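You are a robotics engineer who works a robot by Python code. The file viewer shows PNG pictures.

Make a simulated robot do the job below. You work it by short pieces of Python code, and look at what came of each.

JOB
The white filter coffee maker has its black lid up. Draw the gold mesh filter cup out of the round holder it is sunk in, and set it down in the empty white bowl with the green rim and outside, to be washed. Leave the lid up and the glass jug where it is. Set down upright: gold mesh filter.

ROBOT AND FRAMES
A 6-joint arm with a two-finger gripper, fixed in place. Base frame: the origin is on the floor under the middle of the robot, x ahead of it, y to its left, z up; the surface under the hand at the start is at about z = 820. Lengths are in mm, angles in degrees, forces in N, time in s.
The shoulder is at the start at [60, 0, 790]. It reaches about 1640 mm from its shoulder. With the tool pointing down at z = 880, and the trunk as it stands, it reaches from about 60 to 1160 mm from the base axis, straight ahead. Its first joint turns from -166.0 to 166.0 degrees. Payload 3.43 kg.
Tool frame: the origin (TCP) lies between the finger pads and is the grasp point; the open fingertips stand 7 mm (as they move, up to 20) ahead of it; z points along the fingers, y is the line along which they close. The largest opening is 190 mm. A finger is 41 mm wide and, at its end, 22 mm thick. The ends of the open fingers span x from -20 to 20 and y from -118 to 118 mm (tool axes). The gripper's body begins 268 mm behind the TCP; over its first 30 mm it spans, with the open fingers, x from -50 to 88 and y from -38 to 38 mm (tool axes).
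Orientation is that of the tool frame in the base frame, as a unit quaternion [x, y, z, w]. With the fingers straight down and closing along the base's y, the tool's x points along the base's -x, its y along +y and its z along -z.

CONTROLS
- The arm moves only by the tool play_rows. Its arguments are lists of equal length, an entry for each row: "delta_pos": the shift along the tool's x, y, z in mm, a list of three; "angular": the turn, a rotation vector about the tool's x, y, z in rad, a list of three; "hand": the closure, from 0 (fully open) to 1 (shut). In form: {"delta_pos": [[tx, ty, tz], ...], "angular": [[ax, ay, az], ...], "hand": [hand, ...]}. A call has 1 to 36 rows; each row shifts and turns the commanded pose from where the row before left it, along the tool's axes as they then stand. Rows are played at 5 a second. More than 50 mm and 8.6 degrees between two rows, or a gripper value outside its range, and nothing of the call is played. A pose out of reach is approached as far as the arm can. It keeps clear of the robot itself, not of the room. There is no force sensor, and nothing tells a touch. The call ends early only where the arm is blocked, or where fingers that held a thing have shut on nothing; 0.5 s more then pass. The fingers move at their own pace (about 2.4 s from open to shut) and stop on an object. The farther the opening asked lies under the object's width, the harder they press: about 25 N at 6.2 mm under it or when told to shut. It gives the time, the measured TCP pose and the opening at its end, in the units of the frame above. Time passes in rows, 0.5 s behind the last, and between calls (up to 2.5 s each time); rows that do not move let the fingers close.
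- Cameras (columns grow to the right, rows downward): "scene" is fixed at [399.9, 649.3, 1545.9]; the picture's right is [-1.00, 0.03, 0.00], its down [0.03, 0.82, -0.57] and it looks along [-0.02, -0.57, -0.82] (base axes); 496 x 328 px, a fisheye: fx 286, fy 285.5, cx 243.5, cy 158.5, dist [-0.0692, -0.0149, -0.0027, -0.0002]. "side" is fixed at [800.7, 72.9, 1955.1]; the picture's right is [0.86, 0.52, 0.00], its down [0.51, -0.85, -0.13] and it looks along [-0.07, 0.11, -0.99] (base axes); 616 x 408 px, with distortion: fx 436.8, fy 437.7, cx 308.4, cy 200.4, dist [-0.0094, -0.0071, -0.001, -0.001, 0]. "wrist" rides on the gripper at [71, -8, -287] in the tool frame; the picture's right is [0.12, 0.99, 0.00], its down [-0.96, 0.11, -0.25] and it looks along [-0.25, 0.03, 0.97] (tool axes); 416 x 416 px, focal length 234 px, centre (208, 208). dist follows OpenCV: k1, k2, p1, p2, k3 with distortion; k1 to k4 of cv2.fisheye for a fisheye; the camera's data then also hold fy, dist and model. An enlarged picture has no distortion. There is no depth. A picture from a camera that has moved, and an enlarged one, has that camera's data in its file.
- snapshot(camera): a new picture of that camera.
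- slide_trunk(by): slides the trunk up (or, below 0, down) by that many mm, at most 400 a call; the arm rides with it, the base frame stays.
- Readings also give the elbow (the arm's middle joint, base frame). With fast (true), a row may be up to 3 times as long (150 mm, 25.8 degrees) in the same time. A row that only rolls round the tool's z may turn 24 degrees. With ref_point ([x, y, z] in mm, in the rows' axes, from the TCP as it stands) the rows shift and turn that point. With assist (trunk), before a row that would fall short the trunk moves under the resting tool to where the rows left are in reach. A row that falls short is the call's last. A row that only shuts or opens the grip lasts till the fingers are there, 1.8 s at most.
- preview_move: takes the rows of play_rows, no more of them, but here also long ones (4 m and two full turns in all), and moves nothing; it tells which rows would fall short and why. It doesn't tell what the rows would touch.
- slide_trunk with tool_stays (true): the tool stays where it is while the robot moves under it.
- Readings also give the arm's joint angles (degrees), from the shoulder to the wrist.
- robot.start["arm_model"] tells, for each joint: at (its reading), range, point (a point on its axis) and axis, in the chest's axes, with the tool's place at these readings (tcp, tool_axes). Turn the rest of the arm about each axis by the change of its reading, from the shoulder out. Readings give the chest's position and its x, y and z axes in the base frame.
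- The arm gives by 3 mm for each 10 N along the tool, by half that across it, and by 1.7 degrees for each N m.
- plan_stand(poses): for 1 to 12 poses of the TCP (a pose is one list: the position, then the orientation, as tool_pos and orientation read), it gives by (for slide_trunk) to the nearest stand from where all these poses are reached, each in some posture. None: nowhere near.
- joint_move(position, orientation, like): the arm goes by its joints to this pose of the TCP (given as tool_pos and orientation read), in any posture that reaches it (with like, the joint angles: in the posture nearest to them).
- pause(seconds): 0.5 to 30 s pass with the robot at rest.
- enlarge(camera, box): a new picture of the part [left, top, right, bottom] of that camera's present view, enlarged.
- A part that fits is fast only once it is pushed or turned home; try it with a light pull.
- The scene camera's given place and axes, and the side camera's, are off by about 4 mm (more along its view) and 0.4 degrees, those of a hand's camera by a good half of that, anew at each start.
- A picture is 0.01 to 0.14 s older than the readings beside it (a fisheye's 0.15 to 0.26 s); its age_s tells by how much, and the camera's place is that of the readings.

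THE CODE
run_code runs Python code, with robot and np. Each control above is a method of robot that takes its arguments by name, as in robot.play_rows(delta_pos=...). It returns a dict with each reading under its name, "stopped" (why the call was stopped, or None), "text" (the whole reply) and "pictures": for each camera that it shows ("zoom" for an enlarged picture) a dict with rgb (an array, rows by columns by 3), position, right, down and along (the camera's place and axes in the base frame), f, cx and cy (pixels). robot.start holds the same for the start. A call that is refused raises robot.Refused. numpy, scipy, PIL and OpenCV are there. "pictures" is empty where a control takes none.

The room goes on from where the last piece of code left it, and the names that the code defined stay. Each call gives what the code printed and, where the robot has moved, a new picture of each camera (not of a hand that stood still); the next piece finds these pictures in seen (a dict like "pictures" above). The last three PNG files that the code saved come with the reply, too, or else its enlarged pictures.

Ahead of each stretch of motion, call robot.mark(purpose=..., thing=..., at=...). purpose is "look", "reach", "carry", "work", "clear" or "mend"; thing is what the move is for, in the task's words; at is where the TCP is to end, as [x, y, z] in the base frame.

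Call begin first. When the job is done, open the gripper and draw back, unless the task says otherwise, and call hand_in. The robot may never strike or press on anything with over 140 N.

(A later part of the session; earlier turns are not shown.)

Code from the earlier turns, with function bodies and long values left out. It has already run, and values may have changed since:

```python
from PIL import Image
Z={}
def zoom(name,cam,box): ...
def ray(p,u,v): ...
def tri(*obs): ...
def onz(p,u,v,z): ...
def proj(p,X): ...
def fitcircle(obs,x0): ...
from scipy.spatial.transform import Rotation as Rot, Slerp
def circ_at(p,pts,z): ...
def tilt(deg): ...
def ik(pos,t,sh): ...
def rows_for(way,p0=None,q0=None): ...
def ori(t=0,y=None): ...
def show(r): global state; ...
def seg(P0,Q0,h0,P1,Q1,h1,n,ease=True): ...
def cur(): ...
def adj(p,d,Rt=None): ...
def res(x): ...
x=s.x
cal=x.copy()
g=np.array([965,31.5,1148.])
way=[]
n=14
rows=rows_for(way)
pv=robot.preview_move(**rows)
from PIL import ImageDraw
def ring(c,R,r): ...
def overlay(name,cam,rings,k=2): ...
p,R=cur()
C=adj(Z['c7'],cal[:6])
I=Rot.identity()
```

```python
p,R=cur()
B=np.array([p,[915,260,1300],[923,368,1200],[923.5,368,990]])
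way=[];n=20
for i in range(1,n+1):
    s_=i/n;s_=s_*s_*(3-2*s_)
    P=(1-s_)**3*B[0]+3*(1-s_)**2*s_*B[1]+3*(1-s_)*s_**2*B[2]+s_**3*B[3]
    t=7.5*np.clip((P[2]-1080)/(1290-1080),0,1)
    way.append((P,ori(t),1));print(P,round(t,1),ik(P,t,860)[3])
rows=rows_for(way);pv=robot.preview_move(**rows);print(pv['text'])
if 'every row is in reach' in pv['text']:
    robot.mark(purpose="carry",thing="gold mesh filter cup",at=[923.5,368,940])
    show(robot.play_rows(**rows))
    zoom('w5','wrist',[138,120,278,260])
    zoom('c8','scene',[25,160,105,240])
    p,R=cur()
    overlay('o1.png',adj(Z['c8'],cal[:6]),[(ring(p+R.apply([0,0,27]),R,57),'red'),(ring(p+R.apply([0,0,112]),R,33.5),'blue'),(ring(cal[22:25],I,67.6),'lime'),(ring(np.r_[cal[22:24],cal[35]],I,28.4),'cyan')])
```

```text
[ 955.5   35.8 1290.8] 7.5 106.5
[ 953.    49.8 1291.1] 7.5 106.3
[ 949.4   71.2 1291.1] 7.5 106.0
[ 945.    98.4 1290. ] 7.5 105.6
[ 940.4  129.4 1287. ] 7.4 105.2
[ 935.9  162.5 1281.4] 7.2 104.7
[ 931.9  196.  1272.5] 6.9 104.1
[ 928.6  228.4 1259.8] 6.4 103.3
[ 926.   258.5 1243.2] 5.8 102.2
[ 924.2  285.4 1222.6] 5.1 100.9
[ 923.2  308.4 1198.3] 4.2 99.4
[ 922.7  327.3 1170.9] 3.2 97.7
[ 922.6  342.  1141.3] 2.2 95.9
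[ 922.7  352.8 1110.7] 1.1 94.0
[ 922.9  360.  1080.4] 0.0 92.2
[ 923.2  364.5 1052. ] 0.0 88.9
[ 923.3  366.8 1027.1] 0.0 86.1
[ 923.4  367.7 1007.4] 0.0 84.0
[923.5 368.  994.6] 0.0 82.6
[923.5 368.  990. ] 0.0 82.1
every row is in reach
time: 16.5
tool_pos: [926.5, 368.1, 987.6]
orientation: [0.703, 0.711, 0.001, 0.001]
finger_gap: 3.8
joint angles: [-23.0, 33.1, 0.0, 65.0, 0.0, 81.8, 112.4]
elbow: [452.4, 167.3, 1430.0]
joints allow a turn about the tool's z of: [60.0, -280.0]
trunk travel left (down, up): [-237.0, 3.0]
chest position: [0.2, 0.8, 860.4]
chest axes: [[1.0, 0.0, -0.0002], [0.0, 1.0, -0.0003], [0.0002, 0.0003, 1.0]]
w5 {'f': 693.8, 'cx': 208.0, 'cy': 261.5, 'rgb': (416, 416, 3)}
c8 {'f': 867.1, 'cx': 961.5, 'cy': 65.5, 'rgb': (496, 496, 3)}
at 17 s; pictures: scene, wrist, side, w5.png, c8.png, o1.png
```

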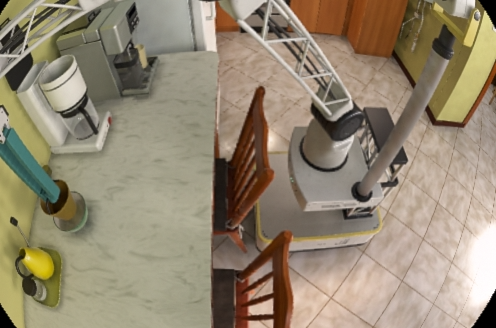

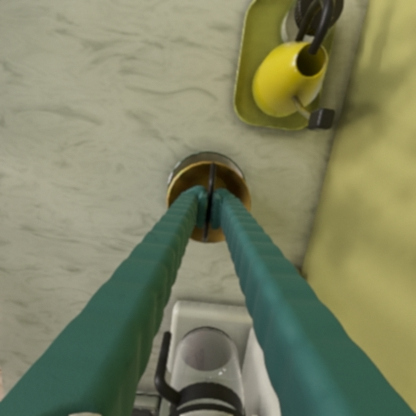

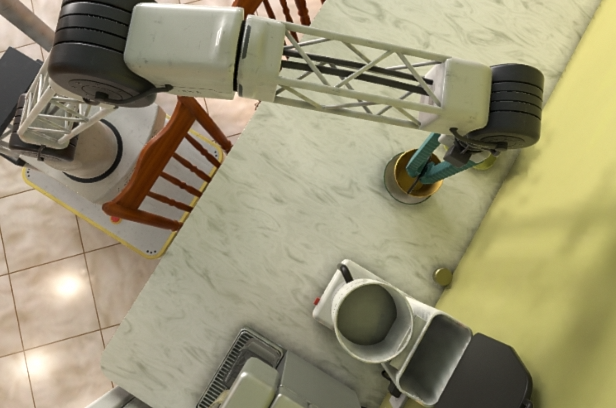

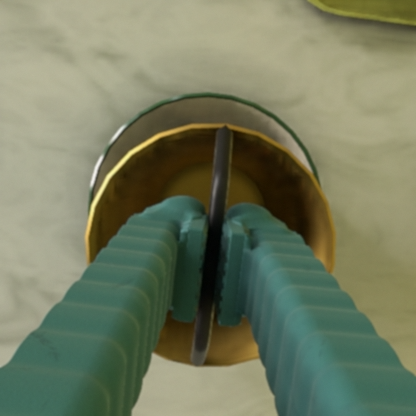

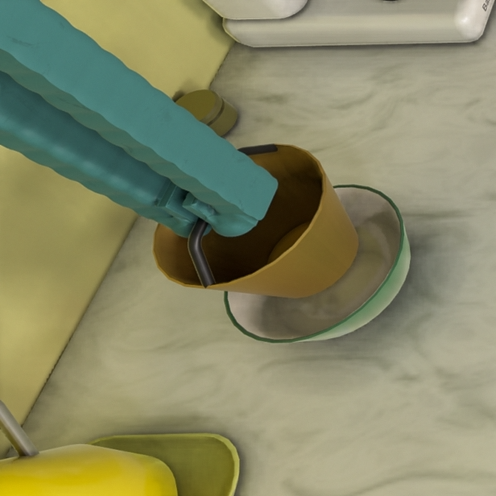

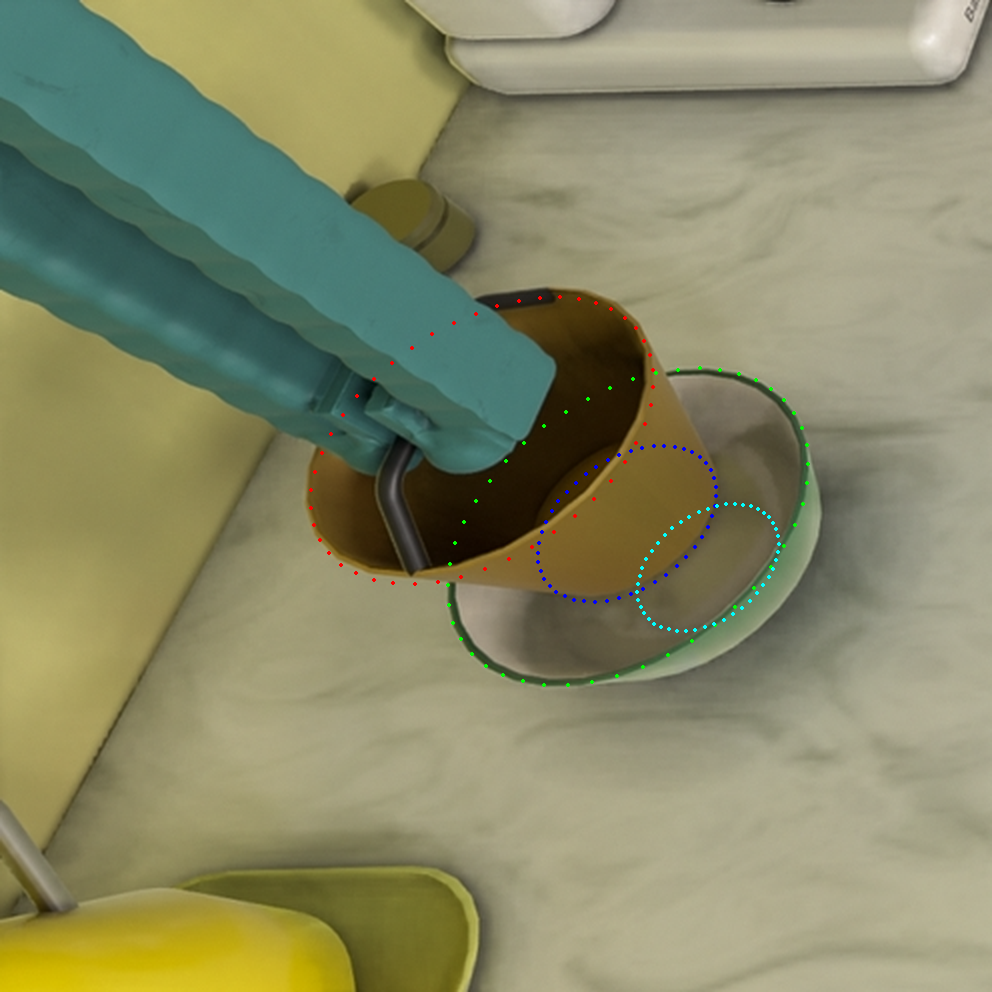

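```python
p,R=cur();W=adj(Z['w5'],cal[12:18],R)
pts=[(88,200),(103,150),(140,112),(205,92),(260,108),(296,135),(319,178)]
for z in (875,879,883): print(z,circ_at(W,pts,z))
print('filter',circ_at(W,[(84,250),(100,190),(150,138),(215,124),(280,145),(320,188),(336,245),(210,366)],p[2]-27))
zoom('s3','side',[372,135,457,220])
overlay('o2.png',adj(Z['s3'],cal[6:12]),[(ring(p+R.apply([0,0,27]),R,57),'red'),(ring(p+R.apply([0,0,112]),R,33.5),'blue'),(ring(cal[22:25],I,67.6),'lime')])
overlay('o1.png',W,[(ring(p+R.apply([0,0,27]),R,57),'red'),(ring(cal[22:25],I,67.6),'lime')])
```

```text
875 [923.9 367.1  68.9]
879 [923.8 367.9  68.2]
883 [923.8 368.6  67.5]
filter [926.6 365.8  58.2]
s3 {'f': 2112.0, 'cx': -206.0, 'cy': 315.7, 'rgb': (411, 616, 3)}
at 17 s; pictures: s3.png, o2.png, o1.png
```

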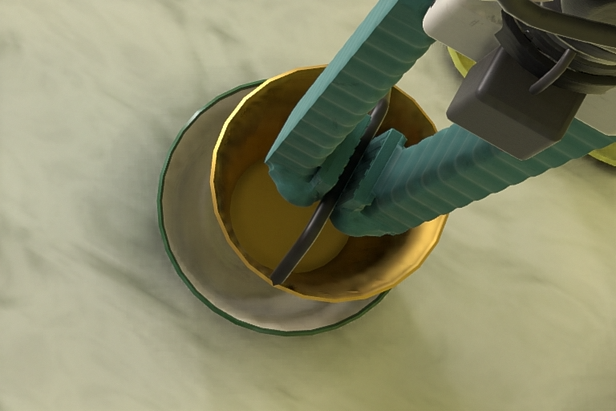

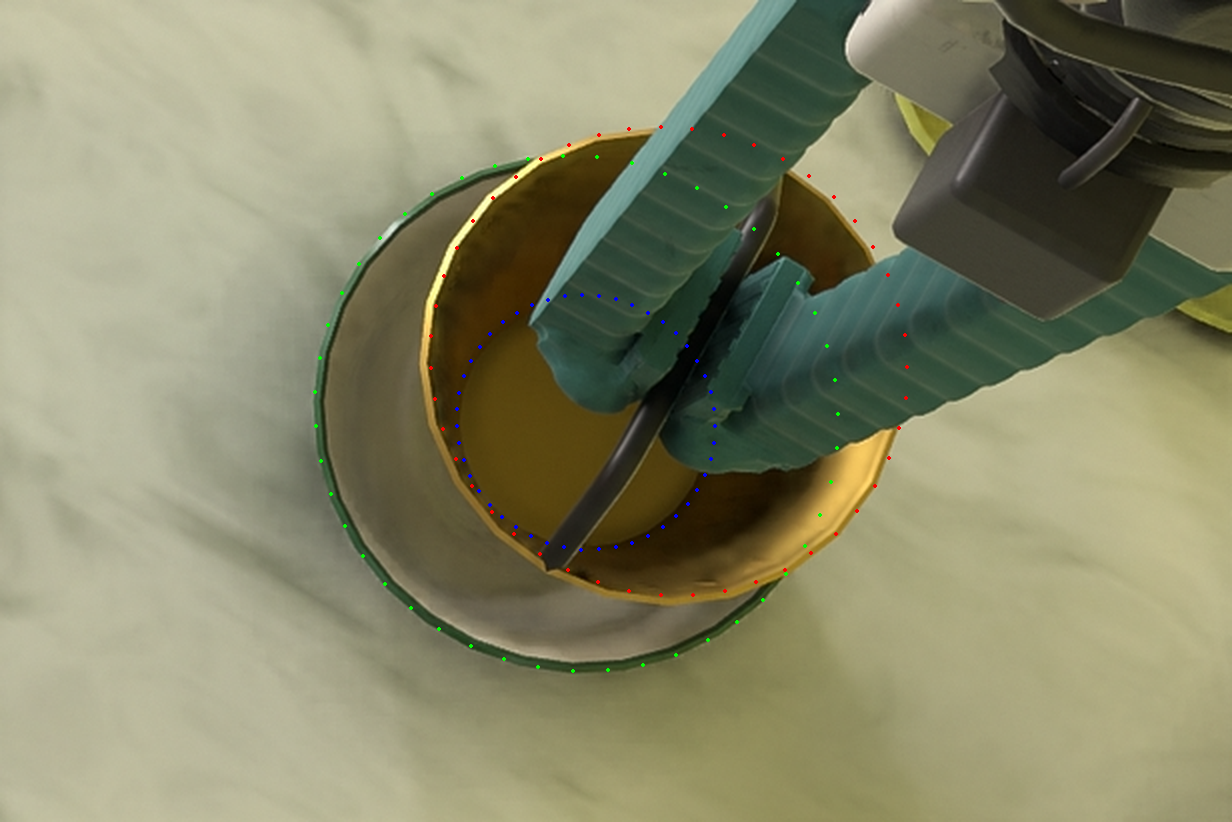

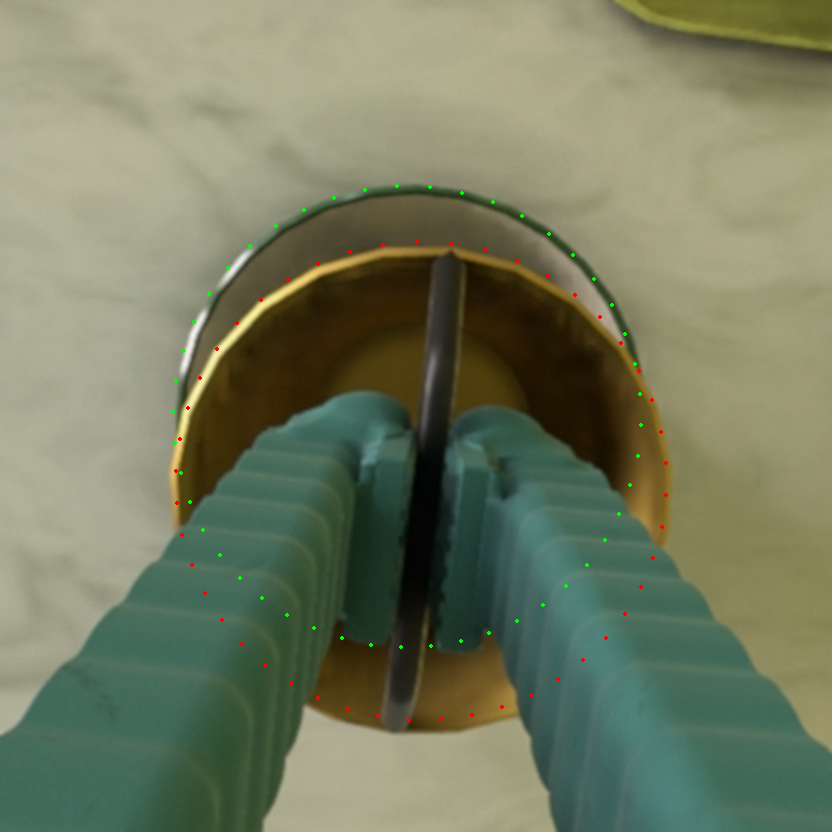

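```python
p,R=cur();tgt=np.array([924,369.7,938.5])
robot.mark(purpose="carry",thing="gold mesh filter cup",at=tgt.tolist())
way=[(p+(tgt-p)*np.array([min(1,f*1.3),min(1,f*1.3),f]),R,1) for f in (.12,.35,.58,.76,.88,.95,1)]
show(robot.play_rows(**rows_for(way)))
zoom('w6','wrist',[138,120,278,260]);zoom('c9','scene',[25,160,105,240]);zoom('s4','side',[372,135,457,220])
```

```text
time: 18.4
tool_pos: [924.9, 369.5, 940.9]
orientation: [0.702, 0.712, -0.001, 0.004]
finger_gap: 3.4
joint angles: [-23.3, 33.5, 0.0, 69.4, -0.4, 77.1, 112.7]
elbow: [454.2, 169.1, 1424.2]
joints allow a turn about the tool's z of: [60.0, -280.0]
trunk travel left (down, up): [-237.0, 3.0]
chest position: [0.0, 0.8, 860.5]
chest axes: [[1.0, 0.0002, 0.0001], [-0.0002, 1.0, -0.0002], [-0.0001, 0.0002, 1.0]]
w6 {'f': 693.8, 'cx': 208.0, 'cy': 261.5, 'rgb': (416, 416, 3)}
c9 {'f': 867.1, 'cx': 961.5, 'cy': 65.5, 'rgb': (496, 496, 3)}
s4 {'f': 2112.0, 'cx': -206.0, 'cy': 315.7, 'rgb': (411, 616, 3)}
at 18 s; pictures: scene, wrist, side, w6.png, c9.png, s4.png
```

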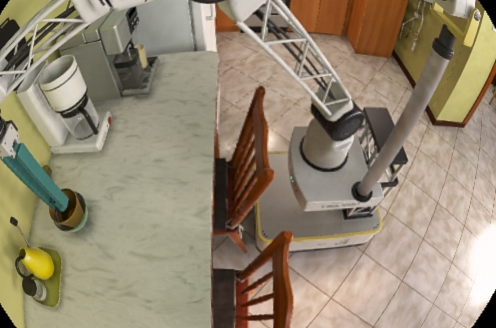

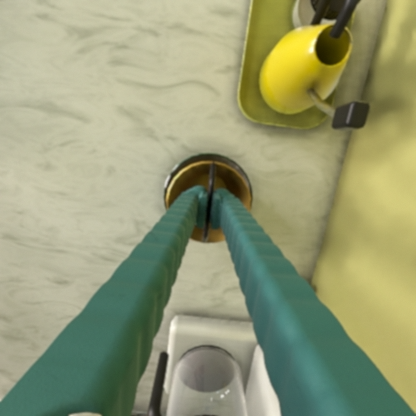

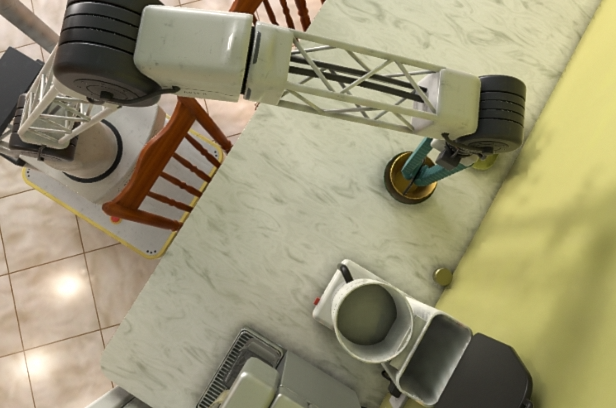

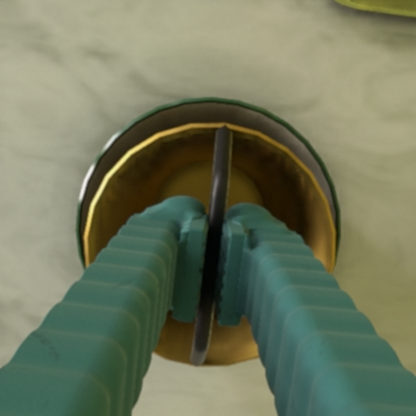

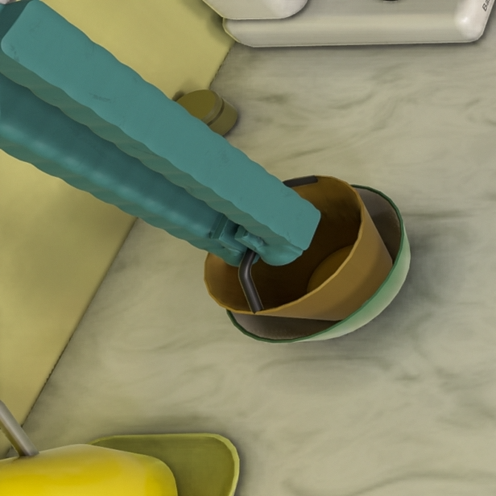

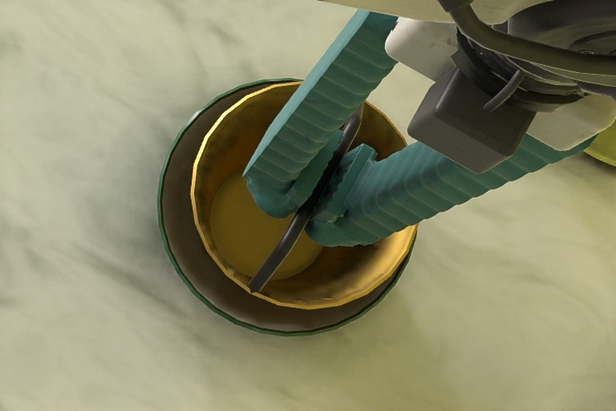

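```python
p,R=cur();end=np.array([840,350,1100.])
robot.mark(purpose="clear",thing="gold mesh filter cup",at=end.tolist())
way=[(p,R,h) for h in (.92,.8)]
B=np.array([p,p+[0,0,90],p+[-10,0,140],end]);n=10
for i in range(1,n+1):
    s_=i/n;s_=s_*s_*(3-2*s_)
    P=(1-s_)**3*B[0]+3*(1-s_)**2*s_*B[1]+3*(1-s_)*s_**2*B[2]+s_**3*B[3]
    way.append((P,R,.8 if P[2]<1010 else .8-.3*(P[2]-1010)/90))
show(robot.play_rows(**rows_for(way)))
zoom('c10','scene',[25,160,105,240]);zoom('s5','side',[372,135,457,220]);zoom('c11','scene',[10,40,120,160])
```

```text
time: 22.6
tool_pos: [840.0, 347.2, 1096.5]
orientation: [0.703, 0.711, -0.001, 0.002]
finger_gap: 93.6
joint angles: [-24.1, 24.7, 0.0, 67.3, -0.2, 87.9, 113.5]
elbow: [371.4, 142.0, 1480.7]
joints allow a turn about the tool's z of: [50.0, -280.0]
trunk travel left (down, up): [-237.0, 3.0]
chest position: [0.2, 0.7, 860.4]
chest axes: [[1.0, 0.0, -0.0001], [0.0, 1.0, -0.0001], [0.0001, 0.0001, 1.0]]
c10 {'f': 867.1, 'cx': 961.5, 'cy': 65.5, 'rgb': (496, 496, 3)}
s5 {'f': 2112.0, 'cx': -206.0, 'cy': 315.7, 'rgb': (411, 616, 3)}
c11 {'f': 531.9, 'cx': 744.8, 'cy': 435.1, 'rgb': (496, 496, 3)}
at 23 s; pictures: scene, wrist, side, c10.png, s5.png, c11.png
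```

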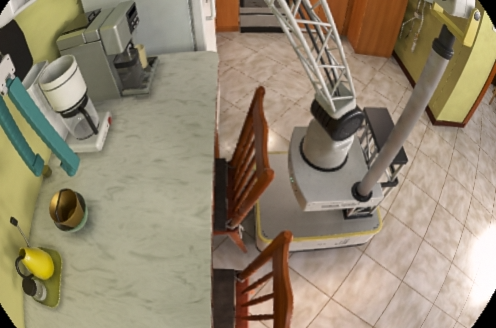

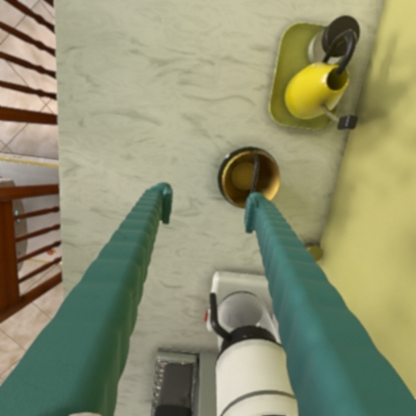

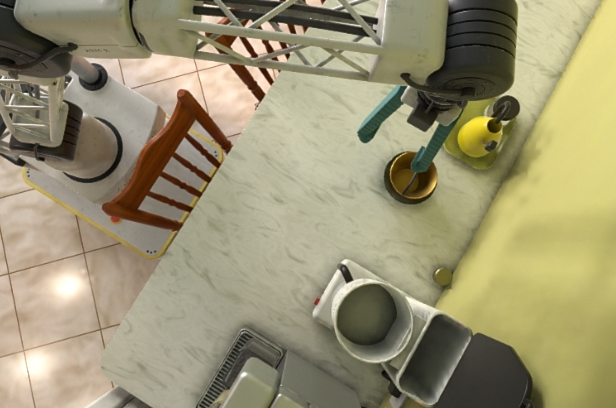

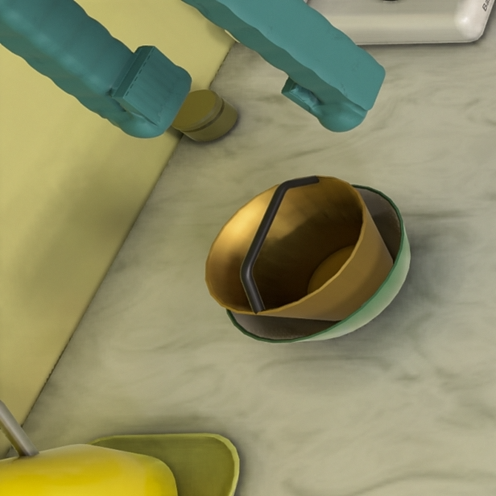

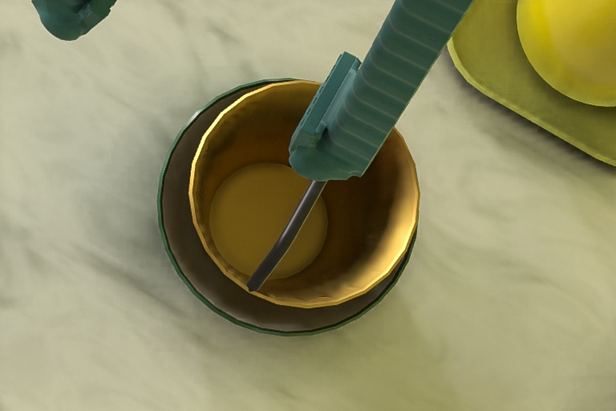

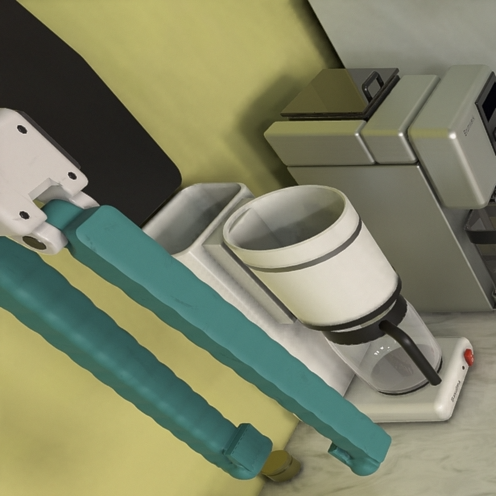

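Request:
hand_in()

```text
Handed in.
```

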